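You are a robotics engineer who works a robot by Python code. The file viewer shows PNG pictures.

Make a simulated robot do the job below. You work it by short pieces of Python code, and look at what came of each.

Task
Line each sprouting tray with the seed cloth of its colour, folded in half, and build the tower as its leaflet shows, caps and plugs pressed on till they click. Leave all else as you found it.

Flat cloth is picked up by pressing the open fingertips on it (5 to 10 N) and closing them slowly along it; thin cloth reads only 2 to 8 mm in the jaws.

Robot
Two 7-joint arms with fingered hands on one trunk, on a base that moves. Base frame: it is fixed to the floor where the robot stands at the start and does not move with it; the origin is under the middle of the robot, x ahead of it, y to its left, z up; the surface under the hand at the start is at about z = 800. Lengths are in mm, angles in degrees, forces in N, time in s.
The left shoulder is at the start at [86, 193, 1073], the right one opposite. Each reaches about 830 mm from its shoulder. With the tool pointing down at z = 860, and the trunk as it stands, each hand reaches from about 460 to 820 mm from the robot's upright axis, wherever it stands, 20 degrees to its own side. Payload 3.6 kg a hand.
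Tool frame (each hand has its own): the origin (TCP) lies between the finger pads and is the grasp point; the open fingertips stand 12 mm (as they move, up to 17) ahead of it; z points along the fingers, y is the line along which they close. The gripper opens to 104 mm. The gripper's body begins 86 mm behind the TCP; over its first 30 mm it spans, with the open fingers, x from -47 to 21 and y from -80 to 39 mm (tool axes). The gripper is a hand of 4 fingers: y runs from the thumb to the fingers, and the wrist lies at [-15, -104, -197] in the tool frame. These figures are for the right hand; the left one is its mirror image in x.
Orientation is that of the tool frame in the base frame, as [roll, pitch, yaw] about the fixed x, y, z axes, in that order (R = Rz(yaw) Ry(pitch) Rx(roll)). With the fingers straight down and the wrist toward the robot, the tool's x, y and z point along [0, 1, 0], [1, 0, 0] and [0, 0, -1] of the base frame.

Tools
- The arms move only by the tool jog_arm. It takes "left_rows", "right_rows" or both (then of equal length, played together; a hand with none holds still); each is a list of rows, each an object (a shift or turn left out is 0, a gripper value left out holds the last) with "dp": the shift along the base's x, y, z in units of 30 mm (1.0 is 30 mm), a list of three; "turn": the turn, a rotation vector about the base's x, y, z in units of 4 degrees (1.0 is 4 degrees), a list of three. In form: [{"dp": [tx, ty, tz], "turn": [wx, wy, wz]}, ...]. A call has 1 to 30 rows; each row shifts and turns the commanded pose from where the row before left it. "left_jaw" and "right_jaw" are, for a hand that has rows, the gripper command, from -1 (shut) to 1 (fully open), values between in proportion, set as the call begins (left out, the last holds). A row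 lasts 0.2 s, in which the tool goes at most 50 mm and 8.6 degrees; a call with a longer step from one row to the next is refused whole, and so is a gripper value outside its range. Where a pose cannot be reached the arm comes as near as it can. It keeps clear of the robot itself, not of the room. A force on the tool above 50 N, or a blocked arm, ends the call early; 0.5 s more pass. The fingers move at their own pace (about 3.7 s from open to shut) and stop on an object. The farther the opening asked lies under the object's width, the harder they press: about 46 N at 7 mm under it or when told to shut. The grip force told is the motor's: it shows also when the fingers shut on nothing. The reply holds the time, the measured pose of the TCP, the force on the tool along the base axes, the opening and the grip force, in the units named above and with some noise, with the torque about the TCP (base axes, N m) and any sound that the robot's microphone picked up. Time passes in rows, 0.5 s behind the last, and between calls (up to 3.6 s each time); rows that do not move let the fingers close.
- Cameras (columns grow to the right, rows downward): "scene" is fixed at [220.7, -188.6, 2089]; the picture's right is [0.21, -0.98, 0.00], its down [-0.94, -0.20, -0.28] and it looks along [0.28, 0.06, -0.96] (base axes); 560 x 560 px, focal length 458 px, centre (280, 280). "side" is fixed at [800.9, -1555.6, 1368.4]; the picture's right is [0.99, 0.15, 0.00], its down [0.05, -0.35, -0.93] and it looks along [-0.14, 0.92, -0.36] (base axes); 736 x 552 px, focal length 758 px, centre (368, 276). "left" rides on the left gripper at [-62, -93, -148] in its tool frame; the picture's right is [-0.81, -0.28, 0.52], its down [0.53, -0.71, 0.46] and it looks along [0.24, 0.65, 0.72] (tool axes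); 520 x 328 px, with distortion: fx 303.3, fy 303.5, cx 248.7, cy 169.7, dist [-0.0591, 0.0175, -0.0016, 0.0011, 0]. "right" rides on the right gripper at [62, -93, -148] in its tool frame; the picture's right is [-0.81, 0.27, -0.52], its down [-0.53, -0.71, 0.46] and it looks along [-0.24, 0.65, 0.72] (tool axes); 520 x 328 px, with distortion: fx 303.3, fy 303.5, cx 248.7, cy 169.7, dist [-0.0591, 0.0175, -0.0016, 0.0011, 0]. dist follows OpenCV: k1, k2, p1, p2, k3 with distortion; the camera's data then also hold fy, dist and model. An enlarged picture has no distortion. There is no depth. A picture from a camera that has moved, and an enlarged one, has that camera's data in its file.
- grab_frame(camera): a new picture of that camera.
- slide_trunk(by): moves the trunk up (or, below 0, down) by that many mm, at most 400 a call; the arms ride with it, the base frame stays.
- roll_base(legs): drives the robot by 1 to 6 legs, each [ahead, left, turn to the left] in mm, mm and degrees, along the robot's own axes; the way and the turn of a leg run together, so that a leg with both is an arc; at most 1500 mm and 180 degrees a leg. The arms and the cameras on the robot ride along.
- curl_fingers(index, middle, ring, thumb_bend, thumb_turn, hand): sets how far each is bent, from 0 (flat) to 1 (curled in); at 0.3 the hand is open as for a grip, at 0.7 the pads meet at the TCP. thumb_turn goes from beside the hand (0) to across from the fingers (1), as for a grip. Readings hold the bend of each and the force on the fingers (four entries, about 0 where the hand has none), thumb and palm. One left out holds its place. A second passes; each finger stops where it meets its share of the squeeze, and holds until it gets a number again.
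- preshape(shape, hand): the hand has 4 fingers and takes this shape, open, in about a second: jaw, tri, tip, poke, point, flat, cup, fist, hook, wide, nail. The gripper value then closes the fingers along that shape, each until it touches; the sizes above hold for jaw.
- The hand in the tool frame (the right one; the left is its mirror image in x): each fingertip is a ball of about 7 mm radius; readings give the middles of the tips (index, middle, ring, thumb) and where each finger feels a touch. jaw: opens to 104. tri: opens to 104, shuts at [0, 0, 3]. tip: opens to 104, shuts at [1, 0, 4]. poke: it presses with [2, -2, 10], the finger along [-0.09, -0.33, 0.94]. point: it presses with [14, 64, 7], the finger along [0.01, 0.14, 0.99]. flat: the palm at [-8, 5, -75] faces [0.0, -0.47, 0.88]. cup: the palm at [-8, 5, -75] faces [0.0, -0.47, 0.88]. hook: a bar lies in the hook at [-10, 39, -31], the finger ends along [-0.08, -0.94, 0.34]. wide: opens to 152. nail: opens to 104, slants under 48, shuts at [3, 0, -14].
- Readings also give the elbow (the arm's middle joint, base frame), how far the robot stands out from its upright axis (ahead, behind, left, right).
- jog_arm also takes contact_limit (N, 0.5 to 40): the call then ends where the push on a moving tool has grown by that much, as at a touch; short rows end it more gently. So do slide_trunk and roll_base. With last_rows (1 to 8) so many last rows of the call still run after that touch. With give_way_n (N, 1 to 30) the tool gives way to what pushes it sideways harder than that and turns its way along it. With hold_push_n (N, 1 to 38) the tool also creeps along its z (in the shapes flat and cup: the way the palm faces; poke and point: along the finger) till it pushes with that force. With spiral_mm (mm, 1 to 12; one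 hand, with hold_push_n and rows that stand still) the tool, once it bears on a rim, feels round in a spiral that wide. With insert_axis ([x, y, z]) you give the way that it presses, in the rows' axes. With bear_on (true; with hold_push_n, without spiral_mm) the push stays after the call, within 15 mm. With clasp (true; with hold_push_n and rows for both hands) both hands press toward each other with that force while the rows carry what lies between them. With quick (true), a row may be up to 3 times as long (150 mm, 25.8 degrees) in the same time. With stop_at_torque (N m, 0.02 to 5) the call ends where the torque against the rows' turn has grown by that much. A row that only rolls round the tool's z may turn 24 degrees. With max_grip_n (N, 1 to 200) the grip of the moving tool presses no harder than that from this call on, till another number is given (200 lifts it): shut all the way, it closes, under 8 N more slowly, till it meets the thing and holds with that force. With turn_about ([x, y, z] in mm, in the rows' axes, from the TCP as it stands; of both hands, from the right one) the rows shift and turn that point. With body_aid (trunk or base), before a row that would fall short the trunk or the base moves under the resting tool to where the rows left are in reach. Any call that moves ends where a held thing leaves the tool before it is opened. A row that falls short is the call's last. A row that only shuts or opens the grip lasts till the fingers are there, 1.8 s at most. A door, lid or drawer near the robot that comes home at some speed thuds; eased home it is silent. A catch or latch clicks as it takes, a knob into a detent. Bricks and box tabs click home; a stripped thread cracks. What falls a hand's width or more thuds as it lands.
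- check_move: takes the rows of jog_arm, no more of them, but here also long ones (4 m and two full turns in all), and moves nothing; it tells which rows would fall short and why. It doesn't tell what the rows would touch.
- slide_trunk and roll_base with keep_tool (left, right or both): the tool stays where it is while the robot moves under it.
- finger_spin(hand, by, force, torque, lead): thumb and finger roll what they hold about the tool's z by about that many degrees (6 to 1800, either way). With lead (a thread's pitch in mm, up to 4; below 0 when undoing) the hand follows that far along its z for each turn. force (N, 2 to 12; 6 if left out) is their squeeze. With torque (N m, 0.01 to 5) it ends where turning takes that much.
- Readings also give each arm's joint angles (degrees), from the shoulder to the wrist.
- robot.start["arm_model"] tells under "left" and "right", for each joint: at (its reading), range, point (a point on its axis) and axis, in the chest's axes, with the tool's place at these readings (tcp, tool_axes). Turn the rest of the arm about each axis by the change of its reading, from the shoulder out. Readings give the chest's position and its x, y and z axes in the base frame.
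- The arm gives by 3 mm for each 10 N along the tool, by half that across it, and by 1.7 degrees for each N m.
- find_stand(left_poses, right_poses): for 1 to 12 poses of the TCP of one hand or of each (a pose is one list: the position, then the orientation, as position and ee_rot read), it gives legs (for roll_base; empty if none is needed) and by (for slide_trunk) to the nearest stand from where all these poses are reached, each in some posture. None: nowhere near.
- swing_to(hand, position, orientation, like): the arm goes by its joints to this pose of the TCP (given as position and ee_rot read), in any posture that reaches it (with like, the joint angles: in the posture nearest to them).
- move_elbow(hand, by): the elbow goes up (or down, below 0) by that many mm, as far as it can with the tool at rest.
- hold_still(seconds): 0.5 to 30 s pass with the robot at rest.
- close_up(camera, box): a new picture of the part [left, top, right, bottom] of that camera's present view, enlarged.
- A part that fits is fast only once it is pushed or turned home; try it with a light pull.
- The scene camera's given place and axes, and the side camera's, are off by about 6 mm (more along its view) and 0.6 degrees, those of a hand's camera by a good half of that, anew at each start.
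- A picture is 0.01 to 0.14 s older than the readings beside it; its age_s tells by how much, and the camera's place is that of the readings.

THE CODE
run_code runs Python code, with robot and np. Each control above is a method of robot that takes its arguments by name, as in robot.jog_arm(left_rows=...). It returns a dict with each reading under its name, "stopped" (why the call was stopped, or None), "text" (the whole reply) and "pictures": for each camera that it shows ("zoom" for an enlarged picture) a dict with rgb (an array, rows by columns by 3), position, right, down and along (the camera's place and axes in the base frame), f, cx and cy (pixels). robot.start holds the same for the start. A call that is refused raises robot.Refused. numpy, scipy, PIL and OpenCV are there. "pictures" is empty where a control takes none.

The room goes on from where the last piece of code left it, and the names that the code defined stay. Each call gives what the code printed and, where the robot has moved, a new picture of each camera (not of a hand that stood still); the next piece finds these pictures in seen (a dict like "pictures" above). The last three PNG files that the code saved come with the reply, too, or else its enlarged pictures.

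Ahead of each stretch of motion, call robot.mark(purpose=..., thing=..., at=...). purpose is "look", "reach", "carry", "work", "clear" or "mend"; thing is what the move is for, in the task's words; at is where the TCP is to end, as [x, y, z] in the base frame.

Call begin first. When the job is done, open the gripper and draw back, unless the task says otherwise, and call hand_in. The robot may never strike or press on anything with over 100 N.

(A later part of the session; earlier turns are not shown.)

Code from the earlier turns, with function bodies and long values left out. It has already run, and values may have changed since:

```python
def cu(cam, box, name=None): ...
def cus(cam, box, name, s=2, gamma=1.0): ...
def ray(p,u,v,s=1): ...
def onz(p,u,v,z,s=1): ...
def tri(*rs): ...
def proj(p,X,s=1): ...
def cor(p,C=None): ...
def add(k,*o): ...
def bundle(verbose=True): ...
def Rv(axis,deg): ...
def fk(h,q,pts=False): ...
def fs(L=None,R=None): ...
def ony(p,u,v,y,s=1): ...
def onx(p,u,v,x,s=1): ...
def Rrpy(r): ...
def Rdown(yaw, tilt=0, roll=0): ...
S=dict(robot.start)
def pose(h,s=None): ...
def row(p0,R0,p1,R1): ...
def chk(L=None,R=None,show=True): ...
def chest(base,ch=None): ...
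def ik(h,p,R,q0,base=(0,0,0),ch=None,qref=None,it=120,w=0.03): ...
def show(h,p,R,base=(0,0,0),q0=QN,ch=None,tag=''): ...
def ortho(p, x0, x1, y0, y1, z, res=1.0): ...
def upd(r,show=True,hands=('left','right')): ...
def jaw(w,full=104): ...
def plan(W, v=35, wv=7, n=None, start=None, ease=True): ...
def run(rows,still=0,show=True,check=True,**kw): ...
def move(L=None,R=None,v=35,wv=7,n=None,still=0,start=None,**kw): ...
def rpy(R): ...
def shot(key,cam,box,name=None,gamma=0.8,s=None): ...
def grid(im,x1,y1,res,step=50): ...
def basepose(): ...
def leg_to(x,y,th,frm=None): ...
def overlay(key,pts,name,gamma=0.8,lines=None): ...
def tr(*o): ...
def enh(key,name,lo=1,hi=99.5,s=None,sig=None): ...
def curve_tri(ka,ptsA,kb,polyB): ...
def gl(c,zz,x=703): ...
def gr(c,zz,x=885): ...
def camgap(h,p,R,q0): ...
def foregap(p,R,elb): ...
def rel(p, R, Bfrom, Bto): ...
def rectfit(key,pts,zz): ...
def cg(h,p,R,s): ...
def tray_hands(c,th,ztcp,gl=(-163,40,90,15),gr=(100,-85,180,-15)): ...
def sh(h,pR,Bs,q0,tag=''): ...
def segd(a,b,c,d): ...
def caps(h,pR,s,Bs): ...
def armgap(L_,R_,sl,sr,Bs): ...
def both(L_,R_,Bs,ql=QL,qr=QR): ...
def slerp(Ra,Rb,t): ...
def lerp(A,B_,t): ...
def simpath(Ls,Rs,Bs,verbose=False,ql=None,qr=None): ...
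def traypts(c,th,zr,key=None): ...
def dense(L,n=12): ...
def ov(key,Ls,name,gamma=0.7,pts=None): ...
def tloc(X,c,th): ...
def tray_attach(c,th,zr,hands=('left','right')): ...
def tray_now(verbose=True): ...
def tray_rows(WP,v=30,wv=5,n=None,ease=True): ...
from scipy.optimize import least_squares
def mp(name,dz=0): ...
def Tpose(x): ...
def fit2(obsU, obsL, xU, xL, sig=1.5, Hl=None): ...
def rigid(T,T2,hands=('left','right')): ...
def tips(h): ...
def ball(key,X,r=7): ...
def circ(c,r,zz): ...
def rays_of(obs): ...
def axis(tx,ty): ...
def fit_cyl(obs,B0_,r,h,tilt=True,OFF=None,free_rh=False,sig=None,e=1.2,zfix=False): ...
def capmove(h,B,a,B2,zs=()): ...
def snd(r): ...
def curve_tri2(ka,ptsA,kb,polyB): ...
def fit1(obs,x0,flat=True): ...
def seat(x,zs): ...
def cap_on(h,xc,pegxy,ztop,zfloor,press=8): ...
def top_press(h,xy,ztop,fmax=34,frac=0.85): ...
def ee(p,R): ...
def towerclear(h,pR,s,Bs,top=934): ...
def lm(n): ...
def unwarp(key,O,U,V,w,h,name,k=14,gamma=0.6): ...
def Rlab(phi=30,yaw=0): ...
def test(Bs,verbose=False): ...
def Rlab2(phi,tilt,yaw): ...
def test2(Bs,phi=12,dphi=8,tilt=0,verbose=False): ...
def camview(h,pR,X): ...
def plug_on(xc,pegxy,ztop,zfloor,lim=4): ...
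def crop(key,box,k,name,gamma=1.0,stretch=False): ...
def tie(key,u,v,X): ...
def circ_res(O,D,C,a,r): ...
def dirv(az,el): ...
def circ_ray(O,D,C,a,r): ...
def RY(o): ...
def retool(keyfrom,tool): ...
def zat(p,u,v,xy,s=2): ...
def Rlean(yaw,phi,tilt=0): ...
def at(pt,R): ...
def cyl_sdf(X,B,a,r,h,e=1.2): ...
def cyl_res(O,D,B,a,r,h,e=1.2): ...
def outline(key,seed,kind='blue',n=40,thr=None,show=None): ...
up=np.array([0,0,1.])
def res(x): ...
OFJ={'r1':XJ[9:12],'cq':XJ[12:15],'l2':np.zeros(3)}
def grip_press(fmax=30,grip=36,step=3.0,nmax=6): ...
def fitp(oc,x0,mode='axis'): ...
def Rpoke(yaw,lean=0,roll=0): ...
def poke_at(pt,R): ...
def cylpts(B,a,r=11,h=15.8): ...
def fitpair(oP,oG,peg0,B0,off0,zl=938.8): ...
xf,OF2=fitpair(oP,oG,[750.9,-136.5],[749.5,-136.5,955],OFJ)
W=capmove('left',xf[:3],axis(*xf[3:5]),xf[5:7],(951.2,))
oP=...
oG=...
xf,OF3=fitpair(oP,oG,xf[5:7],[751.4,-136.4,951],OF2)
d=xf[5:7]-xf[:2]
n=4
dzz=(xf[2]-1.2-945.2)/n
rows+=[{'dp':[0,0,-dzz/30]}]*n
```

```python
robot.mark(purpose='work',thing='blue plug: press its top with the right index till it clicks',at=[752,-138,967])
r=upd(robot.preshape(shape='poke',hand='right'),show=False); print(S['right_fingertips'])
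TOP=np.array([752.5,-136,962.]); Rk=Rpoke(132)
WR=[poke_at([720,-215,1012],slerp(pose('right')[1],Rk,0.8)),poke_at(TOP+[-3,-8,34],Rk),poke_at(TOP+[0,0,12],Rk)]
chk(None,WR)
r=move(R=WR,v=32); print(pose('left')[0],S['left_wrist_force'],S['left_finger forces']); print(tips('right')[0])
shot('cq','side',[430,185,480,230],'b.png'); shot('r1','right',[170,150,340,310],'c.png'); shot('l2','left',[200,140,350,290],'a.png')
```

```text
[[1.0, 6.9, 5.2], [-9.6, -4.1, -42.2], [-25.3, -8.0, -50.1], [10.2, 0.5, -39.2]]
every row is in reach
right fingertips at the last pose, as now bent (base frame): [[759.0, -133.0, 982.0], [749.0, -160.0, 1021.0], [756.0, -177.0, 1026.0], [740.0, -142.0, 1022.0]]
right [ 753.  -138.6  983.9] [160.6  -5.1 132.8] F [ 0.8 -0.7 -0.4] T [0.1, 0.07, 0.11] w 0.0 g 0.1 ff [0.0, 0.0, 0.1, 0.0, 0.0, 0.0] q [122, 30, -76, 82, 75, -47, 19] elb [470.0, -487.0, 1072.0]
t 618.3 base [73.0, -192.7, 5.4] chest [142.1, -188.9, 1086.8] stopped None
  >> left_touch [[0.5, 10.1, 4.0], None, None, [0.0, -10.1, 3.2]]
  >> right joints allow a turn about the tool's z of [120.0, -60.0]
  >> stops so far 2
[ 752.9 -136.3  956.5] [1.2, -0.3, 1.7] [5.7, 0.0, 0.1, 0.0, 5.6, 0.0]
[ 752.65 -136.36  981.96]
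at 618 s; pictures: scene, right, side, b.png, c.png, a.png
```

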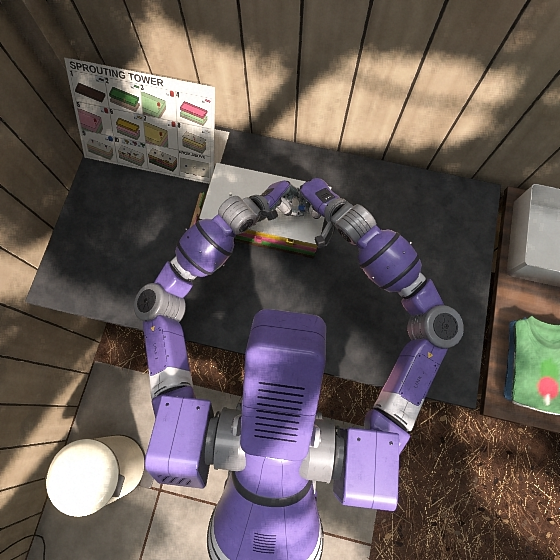

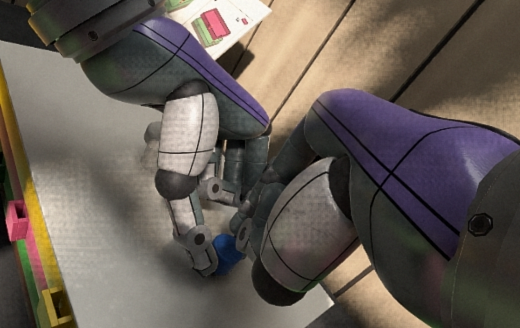

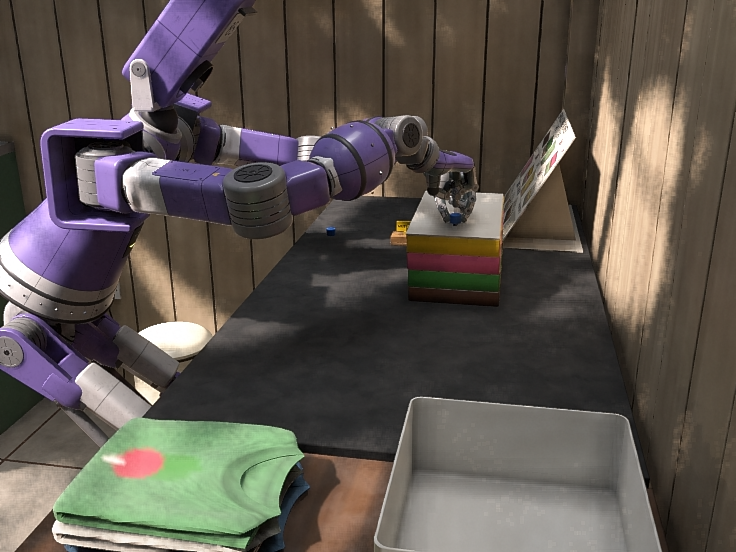

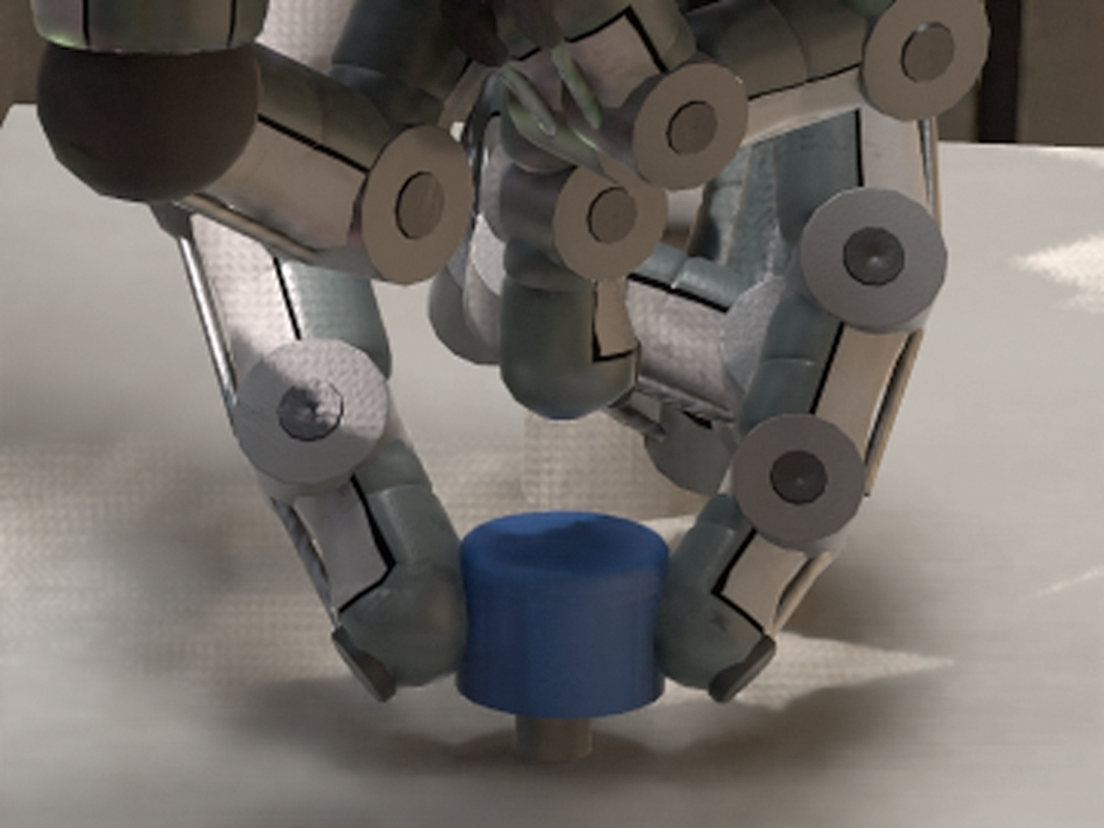

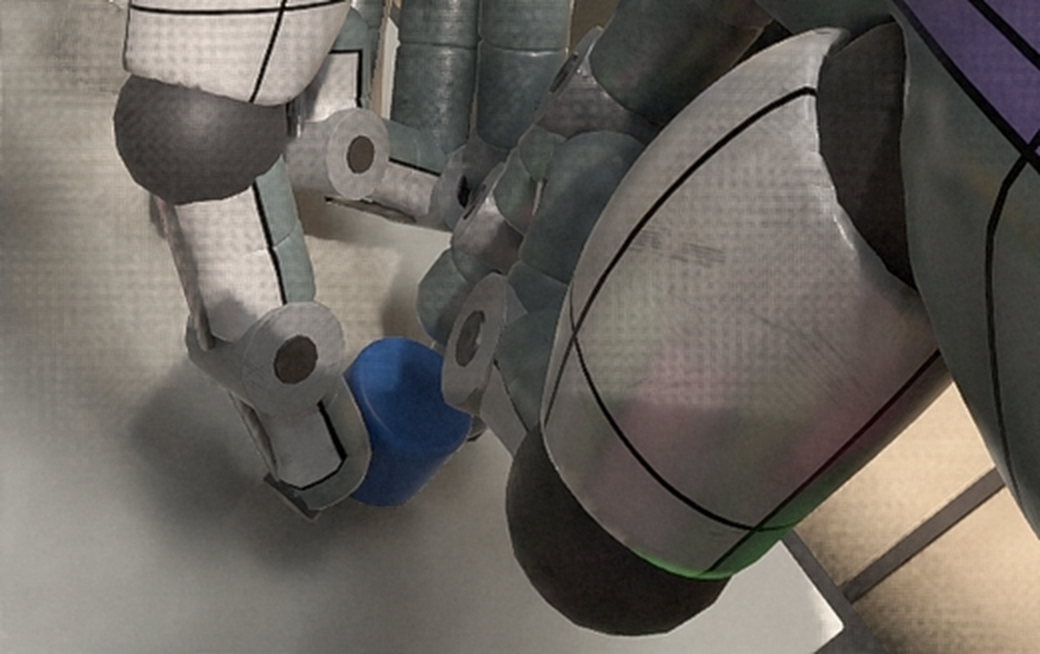

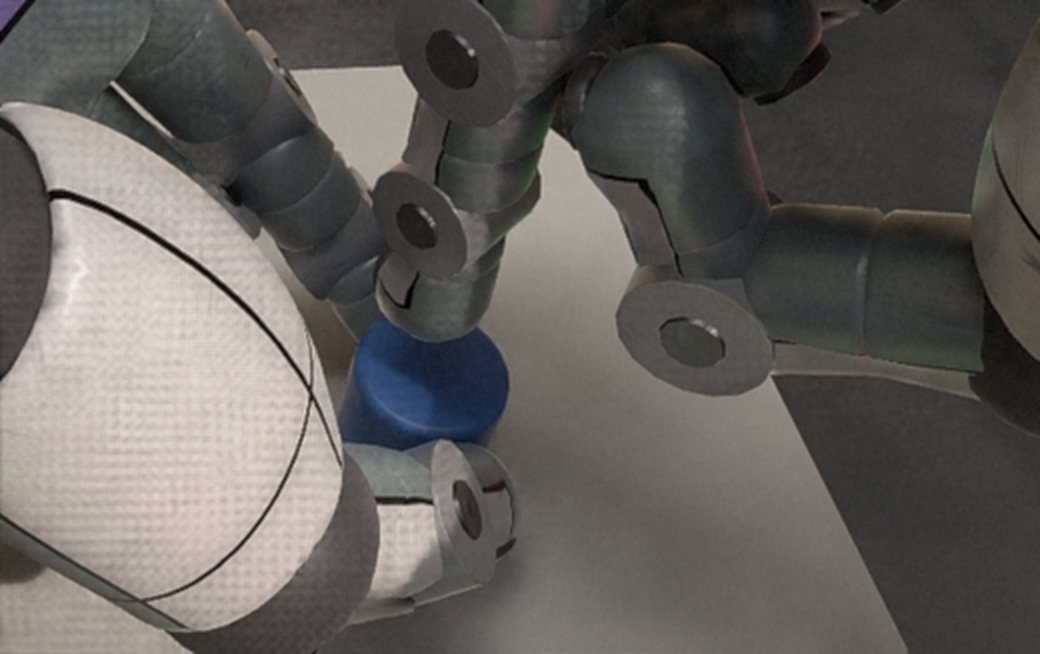

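```python
A=tr(('cq',566,355),('l2',434,283)); Bt=tr(('cq',565,543),('l2',433,378)); print(A,Bt,A[0]-Bt[0])
d=(Bt[0]-A[0])[:2]; gap=A[0][2]-Bt[0][2]-7; print('shift',d,'gap',gap)
if np.linalg.norm(d)<5:
    rows=[{'dp':[d[0]/60,d[1]/60,-(gap-2)/60]}]*2+[{'dp':[0,0,-1.5/30]}]*4
    r=upd(robot.jog_arm(right_rows=rows),hands=['left','right']); snd(r)
shot('cq','side',[430,185,480,230],'b.png'); shot('l2','left',[200,140,350,290],'a.png')
```

```text
(array([ 750.6 , -134.66,  981.26]), array([0.4, 0.4])) (array([ 750.63, -137.71,  961.37]), array([1.3, 1.3])) [-0.03  3.05 19.9 ]
shift [ 0.03 -3.05] gap 12.899236312299081
left [ 752.7 -136.3  956. ] [178.1  42.1  90.7] F [ 1.4 -0.1  0.2] T [0.03, 0.13, -0.12] w 17.9 g 7.6 ff [6.1, 0.1, 0.0, 0.0, 5.9, 0.0] q [105, 27, -56, 79, 69, -56, 54] elb [408.0, 150.0, 999.0]
right [ 753.3 -141.3  970. ] [160.4  -5.1 132.9] F [ 0.2 -0.2  4.1] T [0.21, 0.0, 0.11] w 0.0 g 0.0 ff [4.9, 0.0, 0.0, 0.1, 0.0, 0.0] q [120, 31, -76, 82, 74, -46, 19] elb [468.0, -491.0, 1063.0]
t 620.0 base [73.0, -192.7, 5.4] chest [141.9, -188.9, 1086.9] stopped None
  >> left_touch [[0.9, 11.8, 2.8], None, None, [-1.4, -10.3, 1.7]]
  >> right_touch [[3.3, 2.7, 9.9], None, None, None]
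  >> right joints allow a turn about the tool's z of [130.0, -60.0]
  >> stops so far 2
[]
at 620 s; pictures: scene, right, side, b.png, a.png
```

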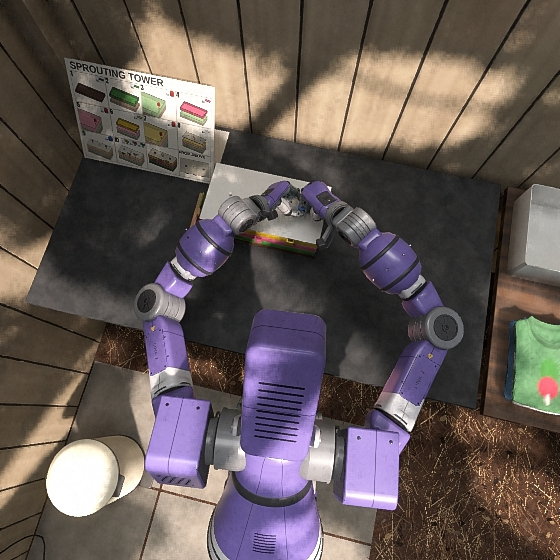

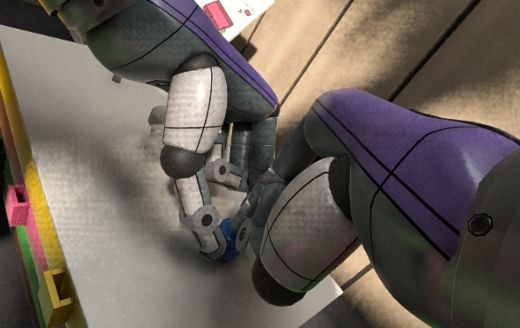

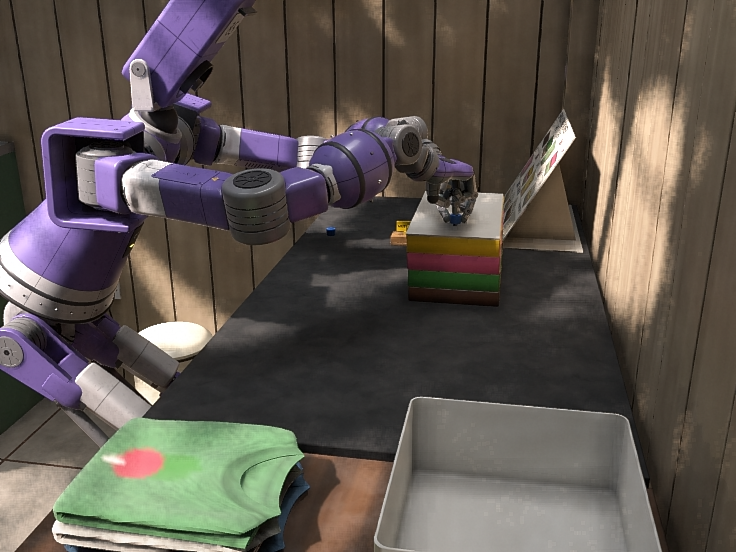

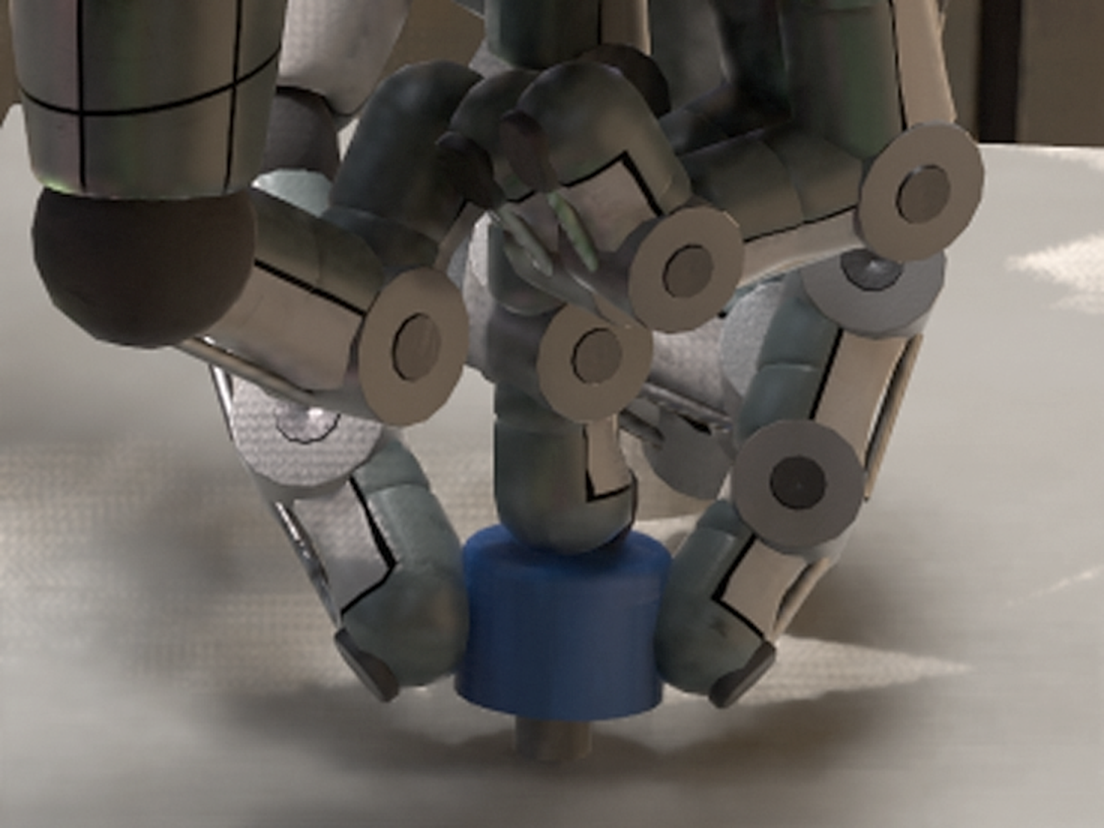

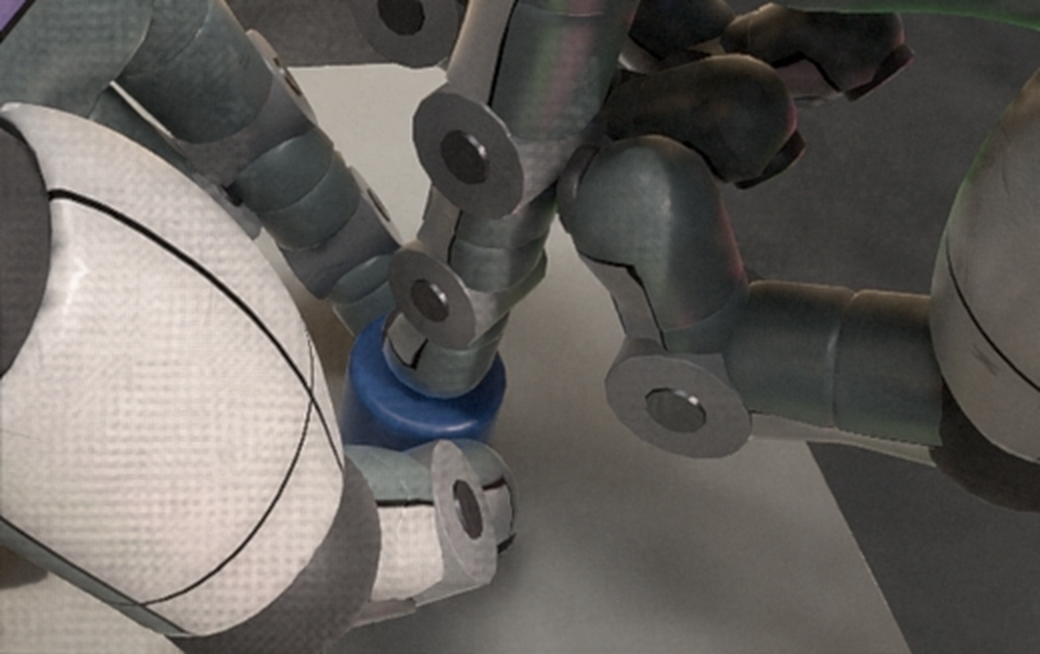

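```python
def poke_press(fmax=20,nmax=5,step=4.0,first=(0,0)):
    for i in range(nmax):
        d=first if i==0 else (0,0)
        r=upd(robot.jog_arm(right_rows=[{'dp':[d[0]/90,d[1]/90,-step/90]}]*3),show=False)
        print('R',pose('right')[0],S['right_wrist_force'],r.get('right_touch'),'| L',pose('left')[0],S['left_wrist_force'],S['left_width'],r['stopped']); snd(r)
        if 'heard' in r['text'] or r['stopped'] or S['right_wrist_force'][2]>fmax: break
    return r
r=poke_press(fmax=14,nmax=3,first=(-0.7,1.0))
shot('cq','side',[430,185,480,230],'b.png'); shot('l2','left',[200,140,350,290],'a.png')
```

```text
R [ 752.9 -141.1  969.2] [0.7, -1.2, 8.4] [[-1.4, 2.6, 10.5], None, None, None] | L [ 752.6 -136.2  955.8] [1.7, 0.8, -1.5] 17.9 None
[]
R [ 752.9 -140.8  968.6] [1.4, -1.1, 12.2] [[-0.3, 3.2, 9.8], None, None, None] | L [ 752.5 -136.1  955.5] [1.4, 1.6, -2.9] 17.9 None
[]
R [ 753.  -140.5  967.7] [1.1, -0.5, 15.7] [[-1.5, 2.2, 9.5], None, None, None] | L [ 752.3 -136.1  955.1] [1.6, 1.7, -4.6] 17.9 None
[]
at 623 s; pictures: scene, side, b.png, a.png
```

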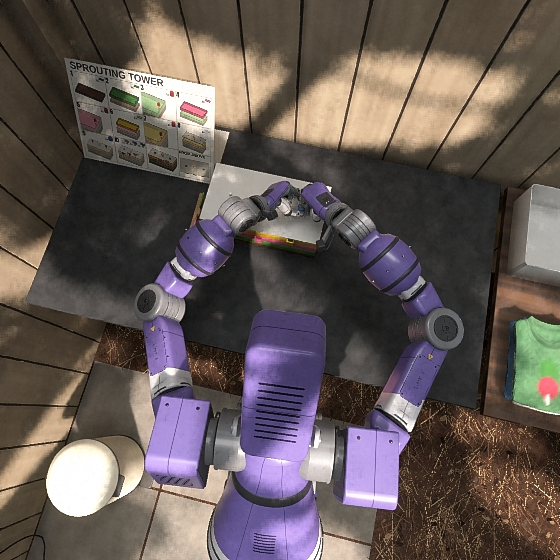

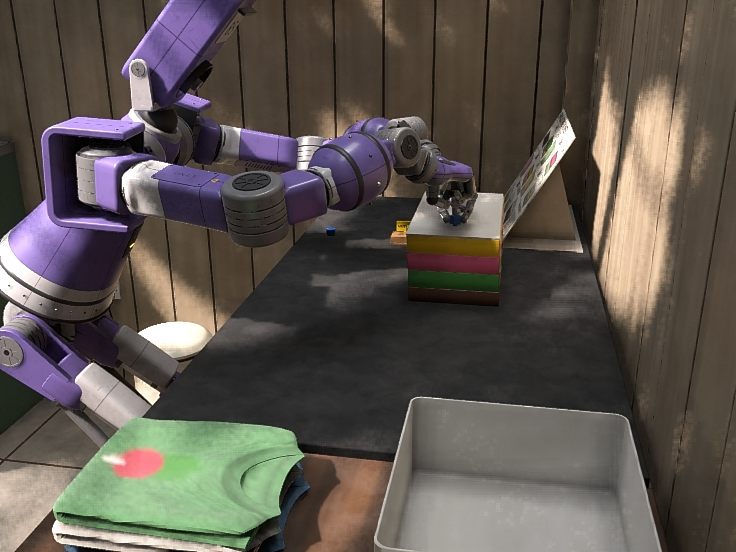

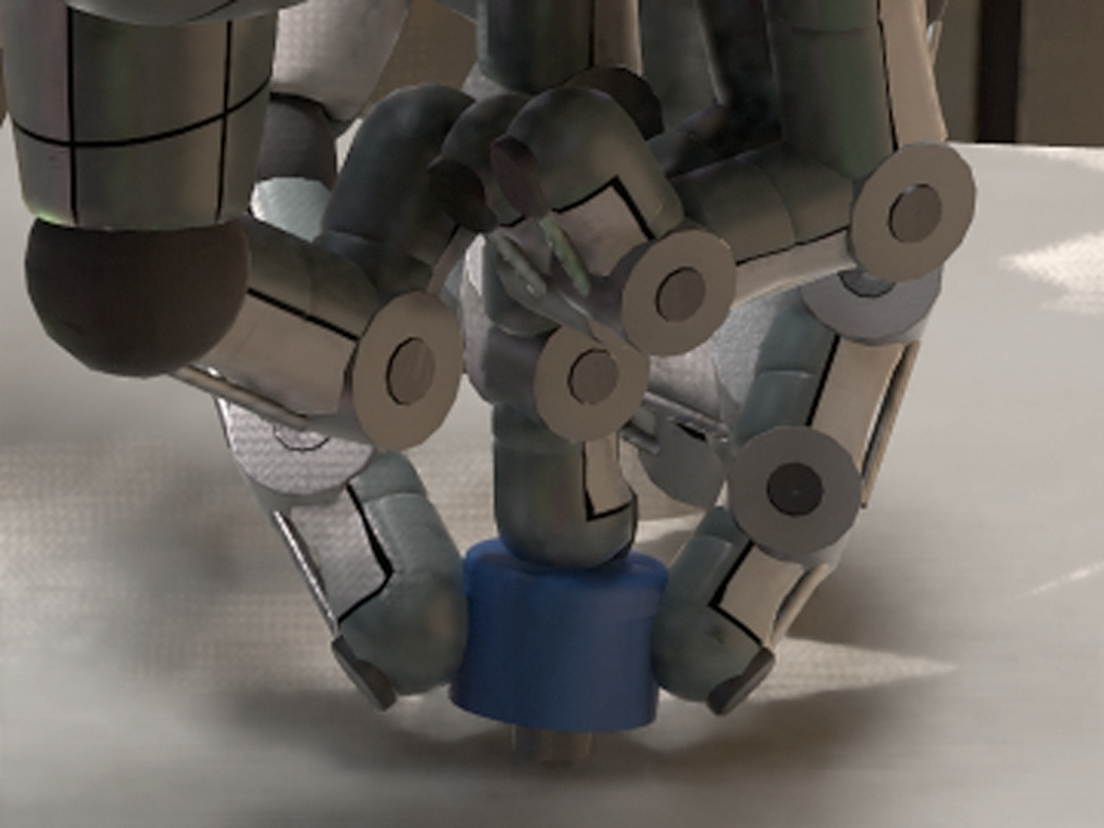

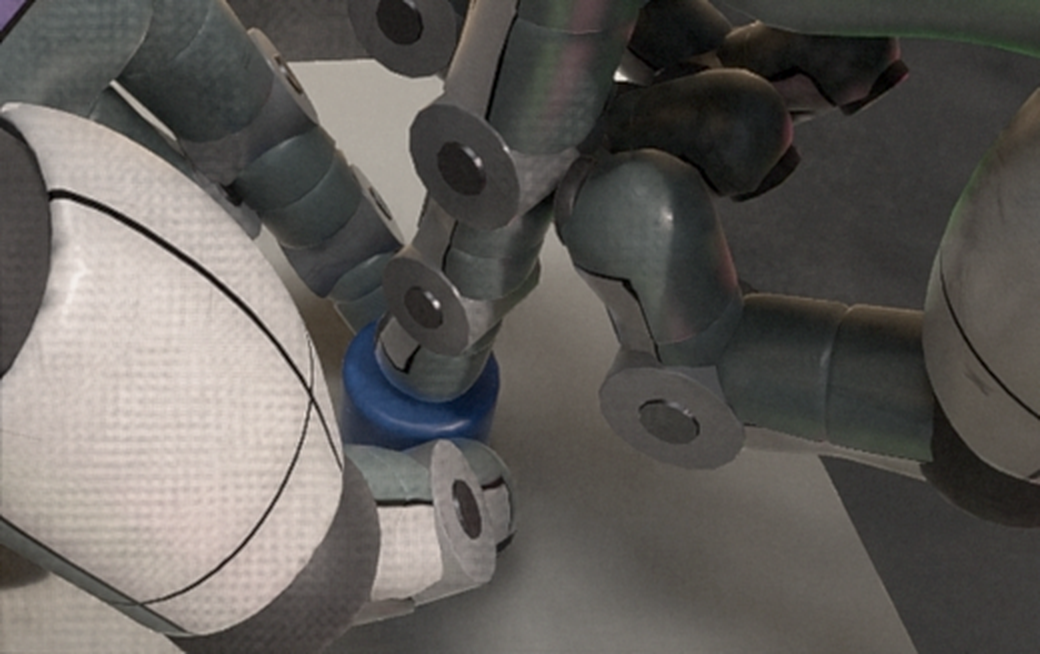

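```python
def poke_press(fmax=20,nmax=5,step=4.0,first=(0,0),lfirst=(0,0),lstep=0.6):
    for i in range(nmax):
        d=first if i==0 else (0,0); e=lfirst if i==0 else (0,0)
        ls=float(np.clip(lstep-0.4*(S['left_wrist_force'][2]-0.5),0,3))
        r=upd(robot.jog_arm(right_rows=[{'dp':[d[0]/90,d[1]/90,-step/90]}]*3,left_rows=[{'dp':[e[0]/90,e[1]/90,-ls/90]}]*3),show=False)
        print('R',pose('right')[0],S['right_wrist_force'],r.get('right_touch'),'| L',pose('left')[0],S['left_wrist_force'],S['left_width'],r['stopped']); snd(r)
        if 'heard' in r['text'] or r['stopped'] or S['right_wrist_force'][2]>fmax: break
    return r
r=poke_press(fmax=22,nmax=3,first=(-0.8,0),lfirst=(-0.5,0))
shot('cq','side',[430,185,480,230],'b.png'); shot('l2','left',[200,140,350,290],'a.png')
```

```text
R [ 752.7 -140.2  966.5] [2.2, -1.2, 19.8] [[-2.2, 3.0, 10.5], None, None, None] | L [ 751.6 -135.6  953.9] [2.7, 2.7, -3.9] 16.2 None
[]
R [ 752.5 -140.7  963.3] [1.9, -2.2, 21.6] [[-0.9, 2.3, 9.7], None, None, None] | L [ 751.6 -136.1  951.3] [1.6, 1.8, -3.6] 15.8 None
['heard: snap']
at 625 s; pictures: scene, right, left, side, b.png, a.png
```

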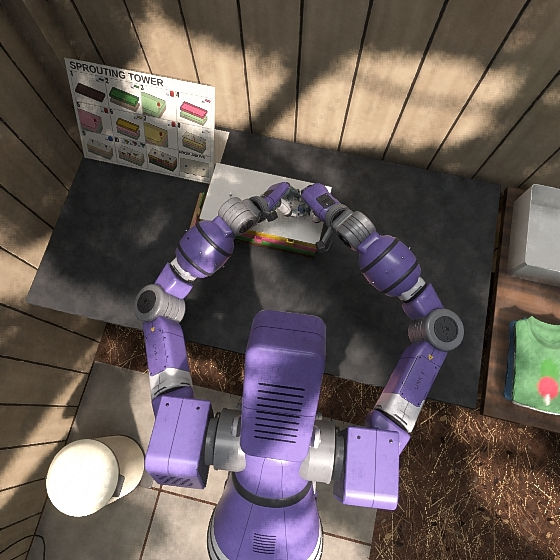

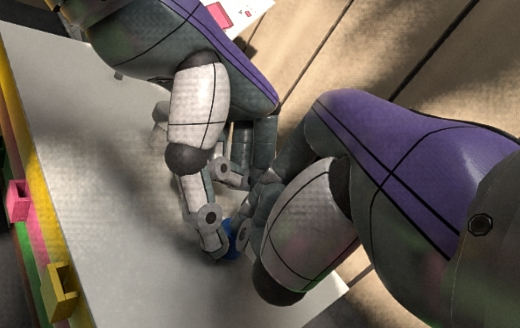

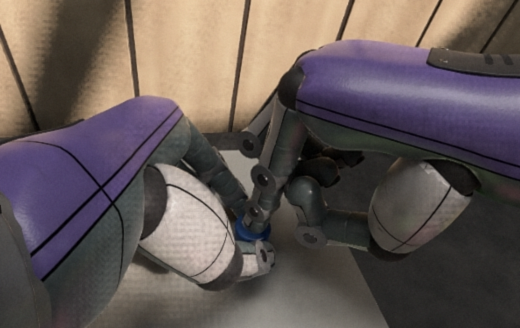

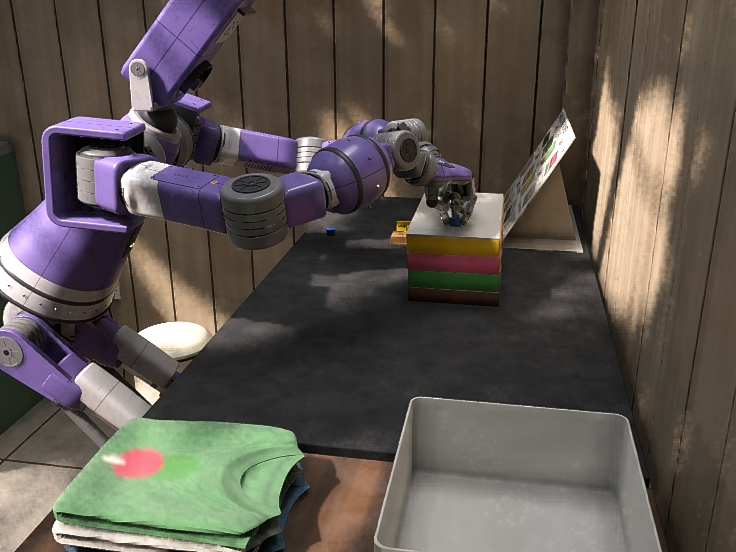

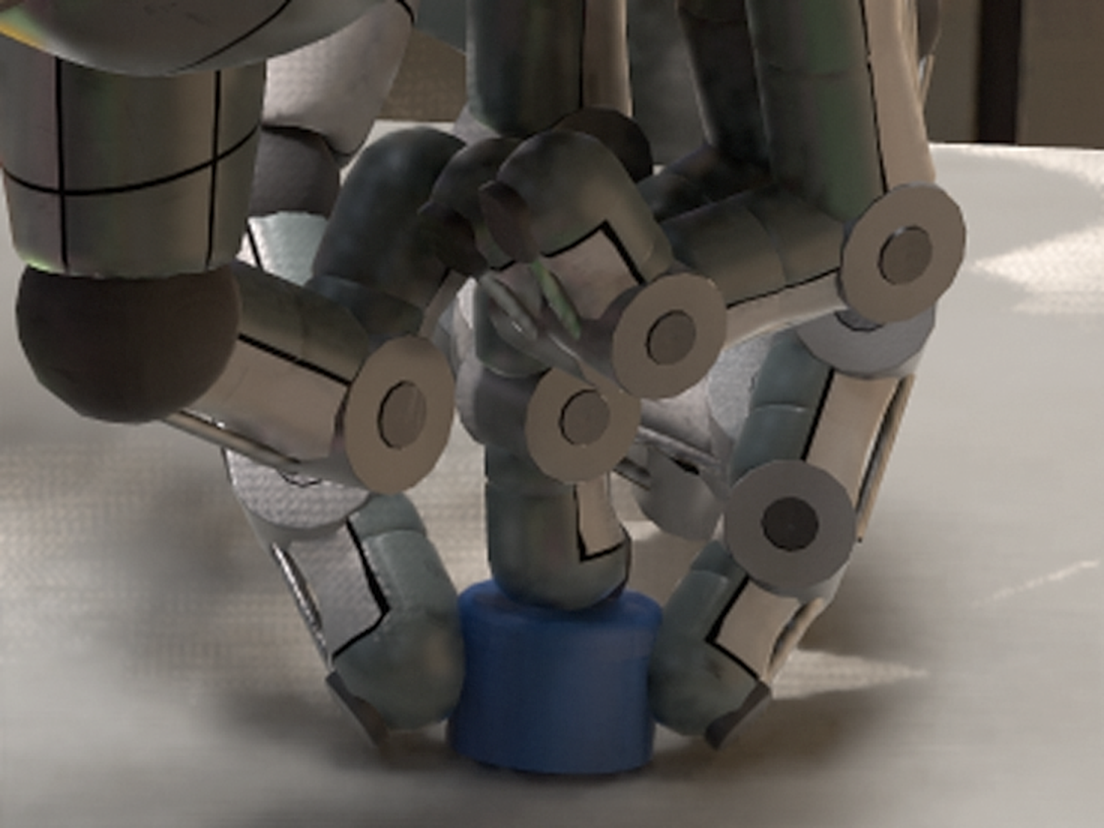

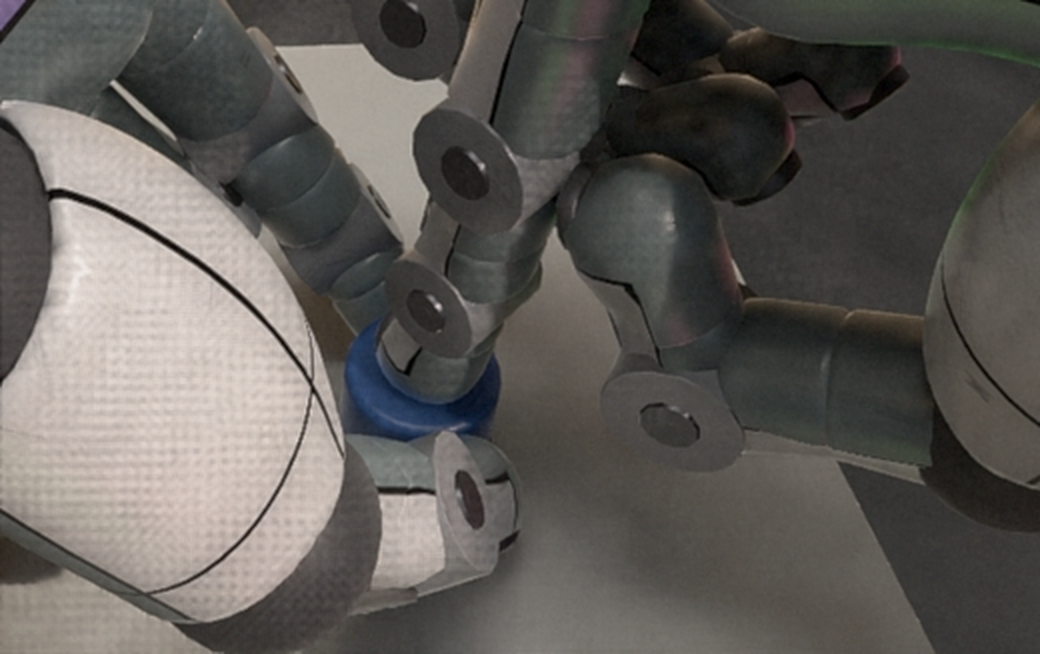

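```python
Bs=basepose(); PB=np.array([434.6,203.3,800.5])
def simarm(h,W,q=None,sub=4,show=True):
    q=np.array(S[h+'_joint angles']) if q is None else q; prev=pose(h); mm=99
    for w in W:
        for t in np.linspace(0,1,sub+1)[1:]:
            x=lerp(prev,w,t); s=ik(h,x[0],x[1],q,Bs,None,qref=q,it=50,w=0.05); q=s['q']; mm=min(mm,s['marg'])
        prev=w
        if show: print(np.round(w[0]),q.round().astype(int).tolist(),'e%.0f m%.0f d%.0f'%(s['err'],mm,s['d']),'elb',s['elbow'].round(),cg(h,w[0],w[1],s),towerclear(h,w,s,Bs,939))
    return q
for yaw in (85,100):
    WL=[at([745,-133,985],Rlean(92,43)),at([640,-60,995],Rlean(92,43)),at([480,150,900],Rlean(yaw,43)),at(PB+[0,15,45],Rlean(yaw,43)),at(PB+[0,0,9.5],Rlean(yaw,43))]
    simarm('left',WL); print(chk(WL,show=False)['text'][:300])
for p,yaw in (([690,-90,1010],125),([680,-80,1000],135),([700,-100,1000],130)):
    pR=(np.array(p,float),Rpoke(yaw)); c,uv=camview('right',pR,[[757,63,945],[757,63,975],[754,-37,970]]); print(p,yaw,c.round(),uv.round().tolist())
    sr=sh('right',pR,Bs,np.array(S['right_joint angles'])); L=at([757,63,960],Rlean(92,43)); sl=ik('left',*L,np.array(S['left_joint angles']),Bs); print(armgap(L,pR,sl,sr,Bs))
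```

```text
[ 745. -131.  988.] [108, 27, -53, 80, 71, -61, 55] e0 m50 d497 elb [ 410.  154. 1009.] (-62, 68) {'up': 218, 'fore': 120, 'palm': 57, 'fing': 14, 'cam': 180}
[640. -58. 998.] [103, 50, -50, 108, 78, -62, 63] e0 m36 d402 elb [ 328.  251. 1010.] (-68, 61) {'up': 317, 'fore': 178, 'palm': 69, 'fing': 30, 'cam': 223}
[480. 152. 903.] [93, 98, -69, 111, 138, -43, -7] e0 m26 d390 elb [ 104.  318. 1089.] (-4, 92) {'up': 494, 'fore': 283, 'palm': 148, 'fing': 151, 'cam': 289}
[435. 220. 848.] [117, 102, -101, 100, 146, -51, -27] e0 m18 d429 elb [  75.  313. 1071.] (21, 89) {'up': 494, 'fore': 347, 'palm': 221, 'fing': 213, 'cam': 339}
[435. 205. 813.] [115, 100, -106, 101, 150, -44, -33] e0 m14 d425 elb [  85.  315. 1069.] (18, 90) {'up': 494, 'fore': 336, 'palm': 213, 'fing': 209, 'cam': 329}
every row is in reach
left fingertips at the last pose, as now bent (base frame): [[451.0, 201.0, 809.0], [437.0, 252.0, 850.0], [437.0, 270.0, 843.0], [420.0, 204.0, 811.0]]
[ 745. -131.  988.] [108, 27, -53, 80, 71, -61, 55] e0 m50 d497 elb [ 410.  154. 1009.] (-62, 68) {'up': 218, 'fore': 120, 'palm': 57, 'fing': 14, 'cam': 180}
[640. -58. 998.] [103, 50, -50, 108, 78, -62, 63] e0 m36 d402 elb [ 328.  251. 1010.] (-68, 61) {'up': 317, 'fore': 178, 'palm': 69, 'fing': 30, 'cam': 223}
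[480. 152. 903.] [100, 104, -78, 122, 122, -29, 16] e0 m21 d344 elb [  71.  312. 1098.] (-32, 86) {'up': 494, 'fore': 302, 'palm': 165, 'fing': 154, 'cam': 296}
[434. 220. 848.] [123, 110, -106, 111, 135, -37, -10] e0 m21 d387 elb [  32.  301. 1066.] (-7, 92) {'up': 494, 'fore': 362, 'palm': 236, 'fing': 214, 'cam': 342}
[434. 205. 813.] [123, 108, -114, 112, 138, -30, -16] e0 m21 d384 elb [  42.  304. 1062.] (-10, 91) {'up': 494, 'fore': 353, 'palm': 229, 'fing': 209, 'cam': 333}
every row is in reach
left fingertips at the last pose, as now bent (base frame): [[451.0, 206.0, 809.0], [425.0, 251.0, 850.0], [420.0, 268.0, 843.0], [421.0, 200.0, 811.0]]
[690, -90, 1010] 125 [ 549. -128. 1124.] [[158.0, 139.0], [169.0, 116.0], [227.0, 190.0]]
 r [ 690.  -90. 1010.] q [118, 26, -66, 98, 55, -65, 43] err 0.0 marg 46 d 439 elb [478, -461, 1054] cam (-49, 78)
(105, 'fing', 'fing')
[680, -80, 1000] 135 [ 547. -142. 1114.] [[199.0, 145.0], [211.0, 123.0], [260.0, 197.0]]
 r [ 680.  -80. 1000.] q [116, 26, -65, 96, 63, -60, 31] err 0.0 marg 48 d 446 elb [477, -464, 1044] cam (-36, 85)
(98, 'fing', 'fing')
[700, -100, 1000] 130 [ 563. -150. 1114.] [[162.0, 128.0], [173.0, 105.0], [225.0, 179.0]]
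 r [ 700. -100. 1000.] q [116, 28, -65, 95, 60, -60, 33] err 0.0 marg 49 d 450 elb [475, -471, 1045] cam (-39, 83)
(109, 'fing', 'fing')
at 625 s; pictures: scene, side
```

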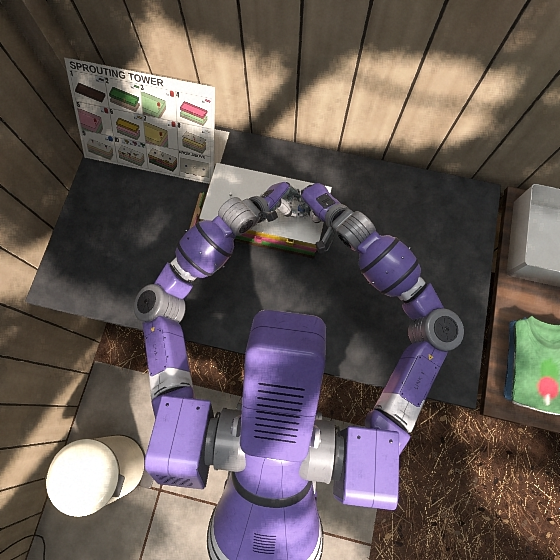

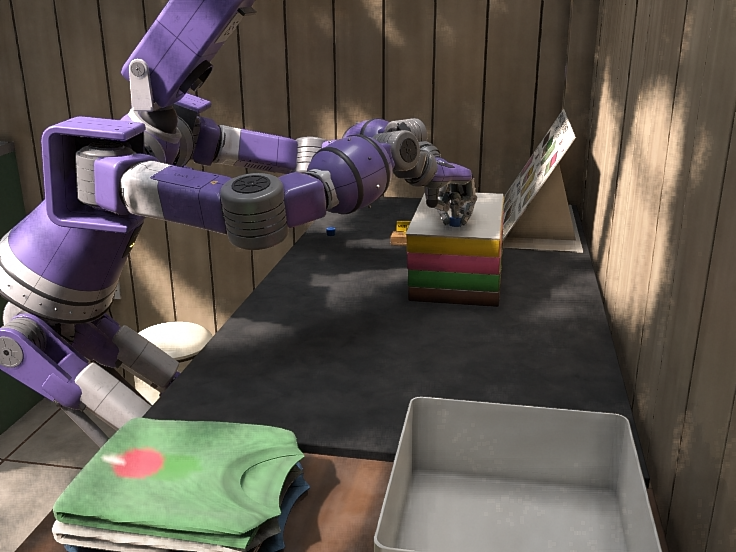

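```python
robot.mark(purpose='clear',thing='first blue plug',at=[748,-120,980])
r=upd(robot.jog_arm(left_rows=[{'dp':[0,0,0]}]*3,right_rows=[{'dp':[0,0,-0.7/30]}]*3,left_jaw=jaw(34)),hands=['left','right']); snd(r)
shot('cq','side',[430,185,480,230],'b.png')
robot.mark(purpose='reach',thing='second blue plug',at=[434.6,205,813])
pr,Rr0=pose('right'); lift=np.array([0,0,20.])
WL=[at([750,-122,972],Rlean(91,42)),at([715,-100,1000],Rlean(92,43)),at([630,-45,995],Rlean(93,43)),at([490,140,905],Rlean(97,43)),at(PB+[3,12,48],Rlean(98,43))]
WR=[(pr+lift+[0,-2,22],Rr0),(pr+lift+[-3,-4,42],Rr0)]+[(pr+lift+[-5,-4,48],Rr0)]*3
r=move(L=WL,R=WR,v=36)
shot('p1','left',[200,130,400,328],'a.png'); shot('cq2','side',[430,185,480,230],'c.png')
```

```text
left [ 752.1 -135.7  951.7] [178.1  42.1  90.7] F [0.4 0.3 3.9] T [0.04, 0.25, -0.13] w 35.0 g 0.1 ff [0.0, 0.0, 0.0, 0.1, 3.3, 0.0] q [105, 27, -56, 79, 69, -56, 54] elb [407.0, 150.0, 996.0]
right [ 751.8 -141.1  962.3] [159.1  -5.  132.9] F [ 2.3 -2.3 21.9] T [0.3, -0.06, 0.14] w 0.0 g 0.0 ff [22.6, 0.0, 0.1, 0.0, 0.0, 0.0] q [118, 32, -76, 84, 72, -44, 20] elb [467.0, -494.0, 1056.0]
t 628.7 base [73.0, -192.7, 5.4] chest [140.3, -189.2, 1087.0] stopped None
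  >> left_touch [None, None, None, [4.2, -28.3, 11.5]]
  >> right_touch [[1.1, 2.9, 9.2], None, None, None]
  >> left joints allow a turn about the tool's z of [70.0, -80.0]
  >> right joints allow a turn about the tool's z of [90.0, -60.0]
  >> stops so far 2
[]
left [439.2 217.4 848.4] [180.   43.1  97.8] F [ 1.4 -0.1  0.5] T [0.07, 0.18, -0.12] w 35.2 g 0.0 ff [0.0, 0.0, 0.1, 0.0, 0.0, 0.0] q [97, 107, -88, 109, 153, -34, -26] elb [58.0, 305.0, 1107.0]
right [ 747.  -145.2 1013.1] [160.6  -5.1 132.8] F [ 0.5 -0.9 -0.8] T [0.16, 0.0, 0.1] w 0.0 g 0.1 ff [0.1, 0.1, 0.1, 0.0, 0.0, 0.0] q [124, 31, -74, 83, 77, -50, 19] elb [468.0, -492.0, 1085.0]
t 633.3 base [73.0, -192.7, 5.4] chest [142.1, -188.9, 1087.7] stopped None
  >> left joints allow a turn about the tool's z of [40.0, -200.0]
  >> right joints allow a turn about the tool's z of [120.0, -60.0]
  >> stops so far 2
at 633 s; pictures: scene, right, left, side, b.png, a.png, c.png
```

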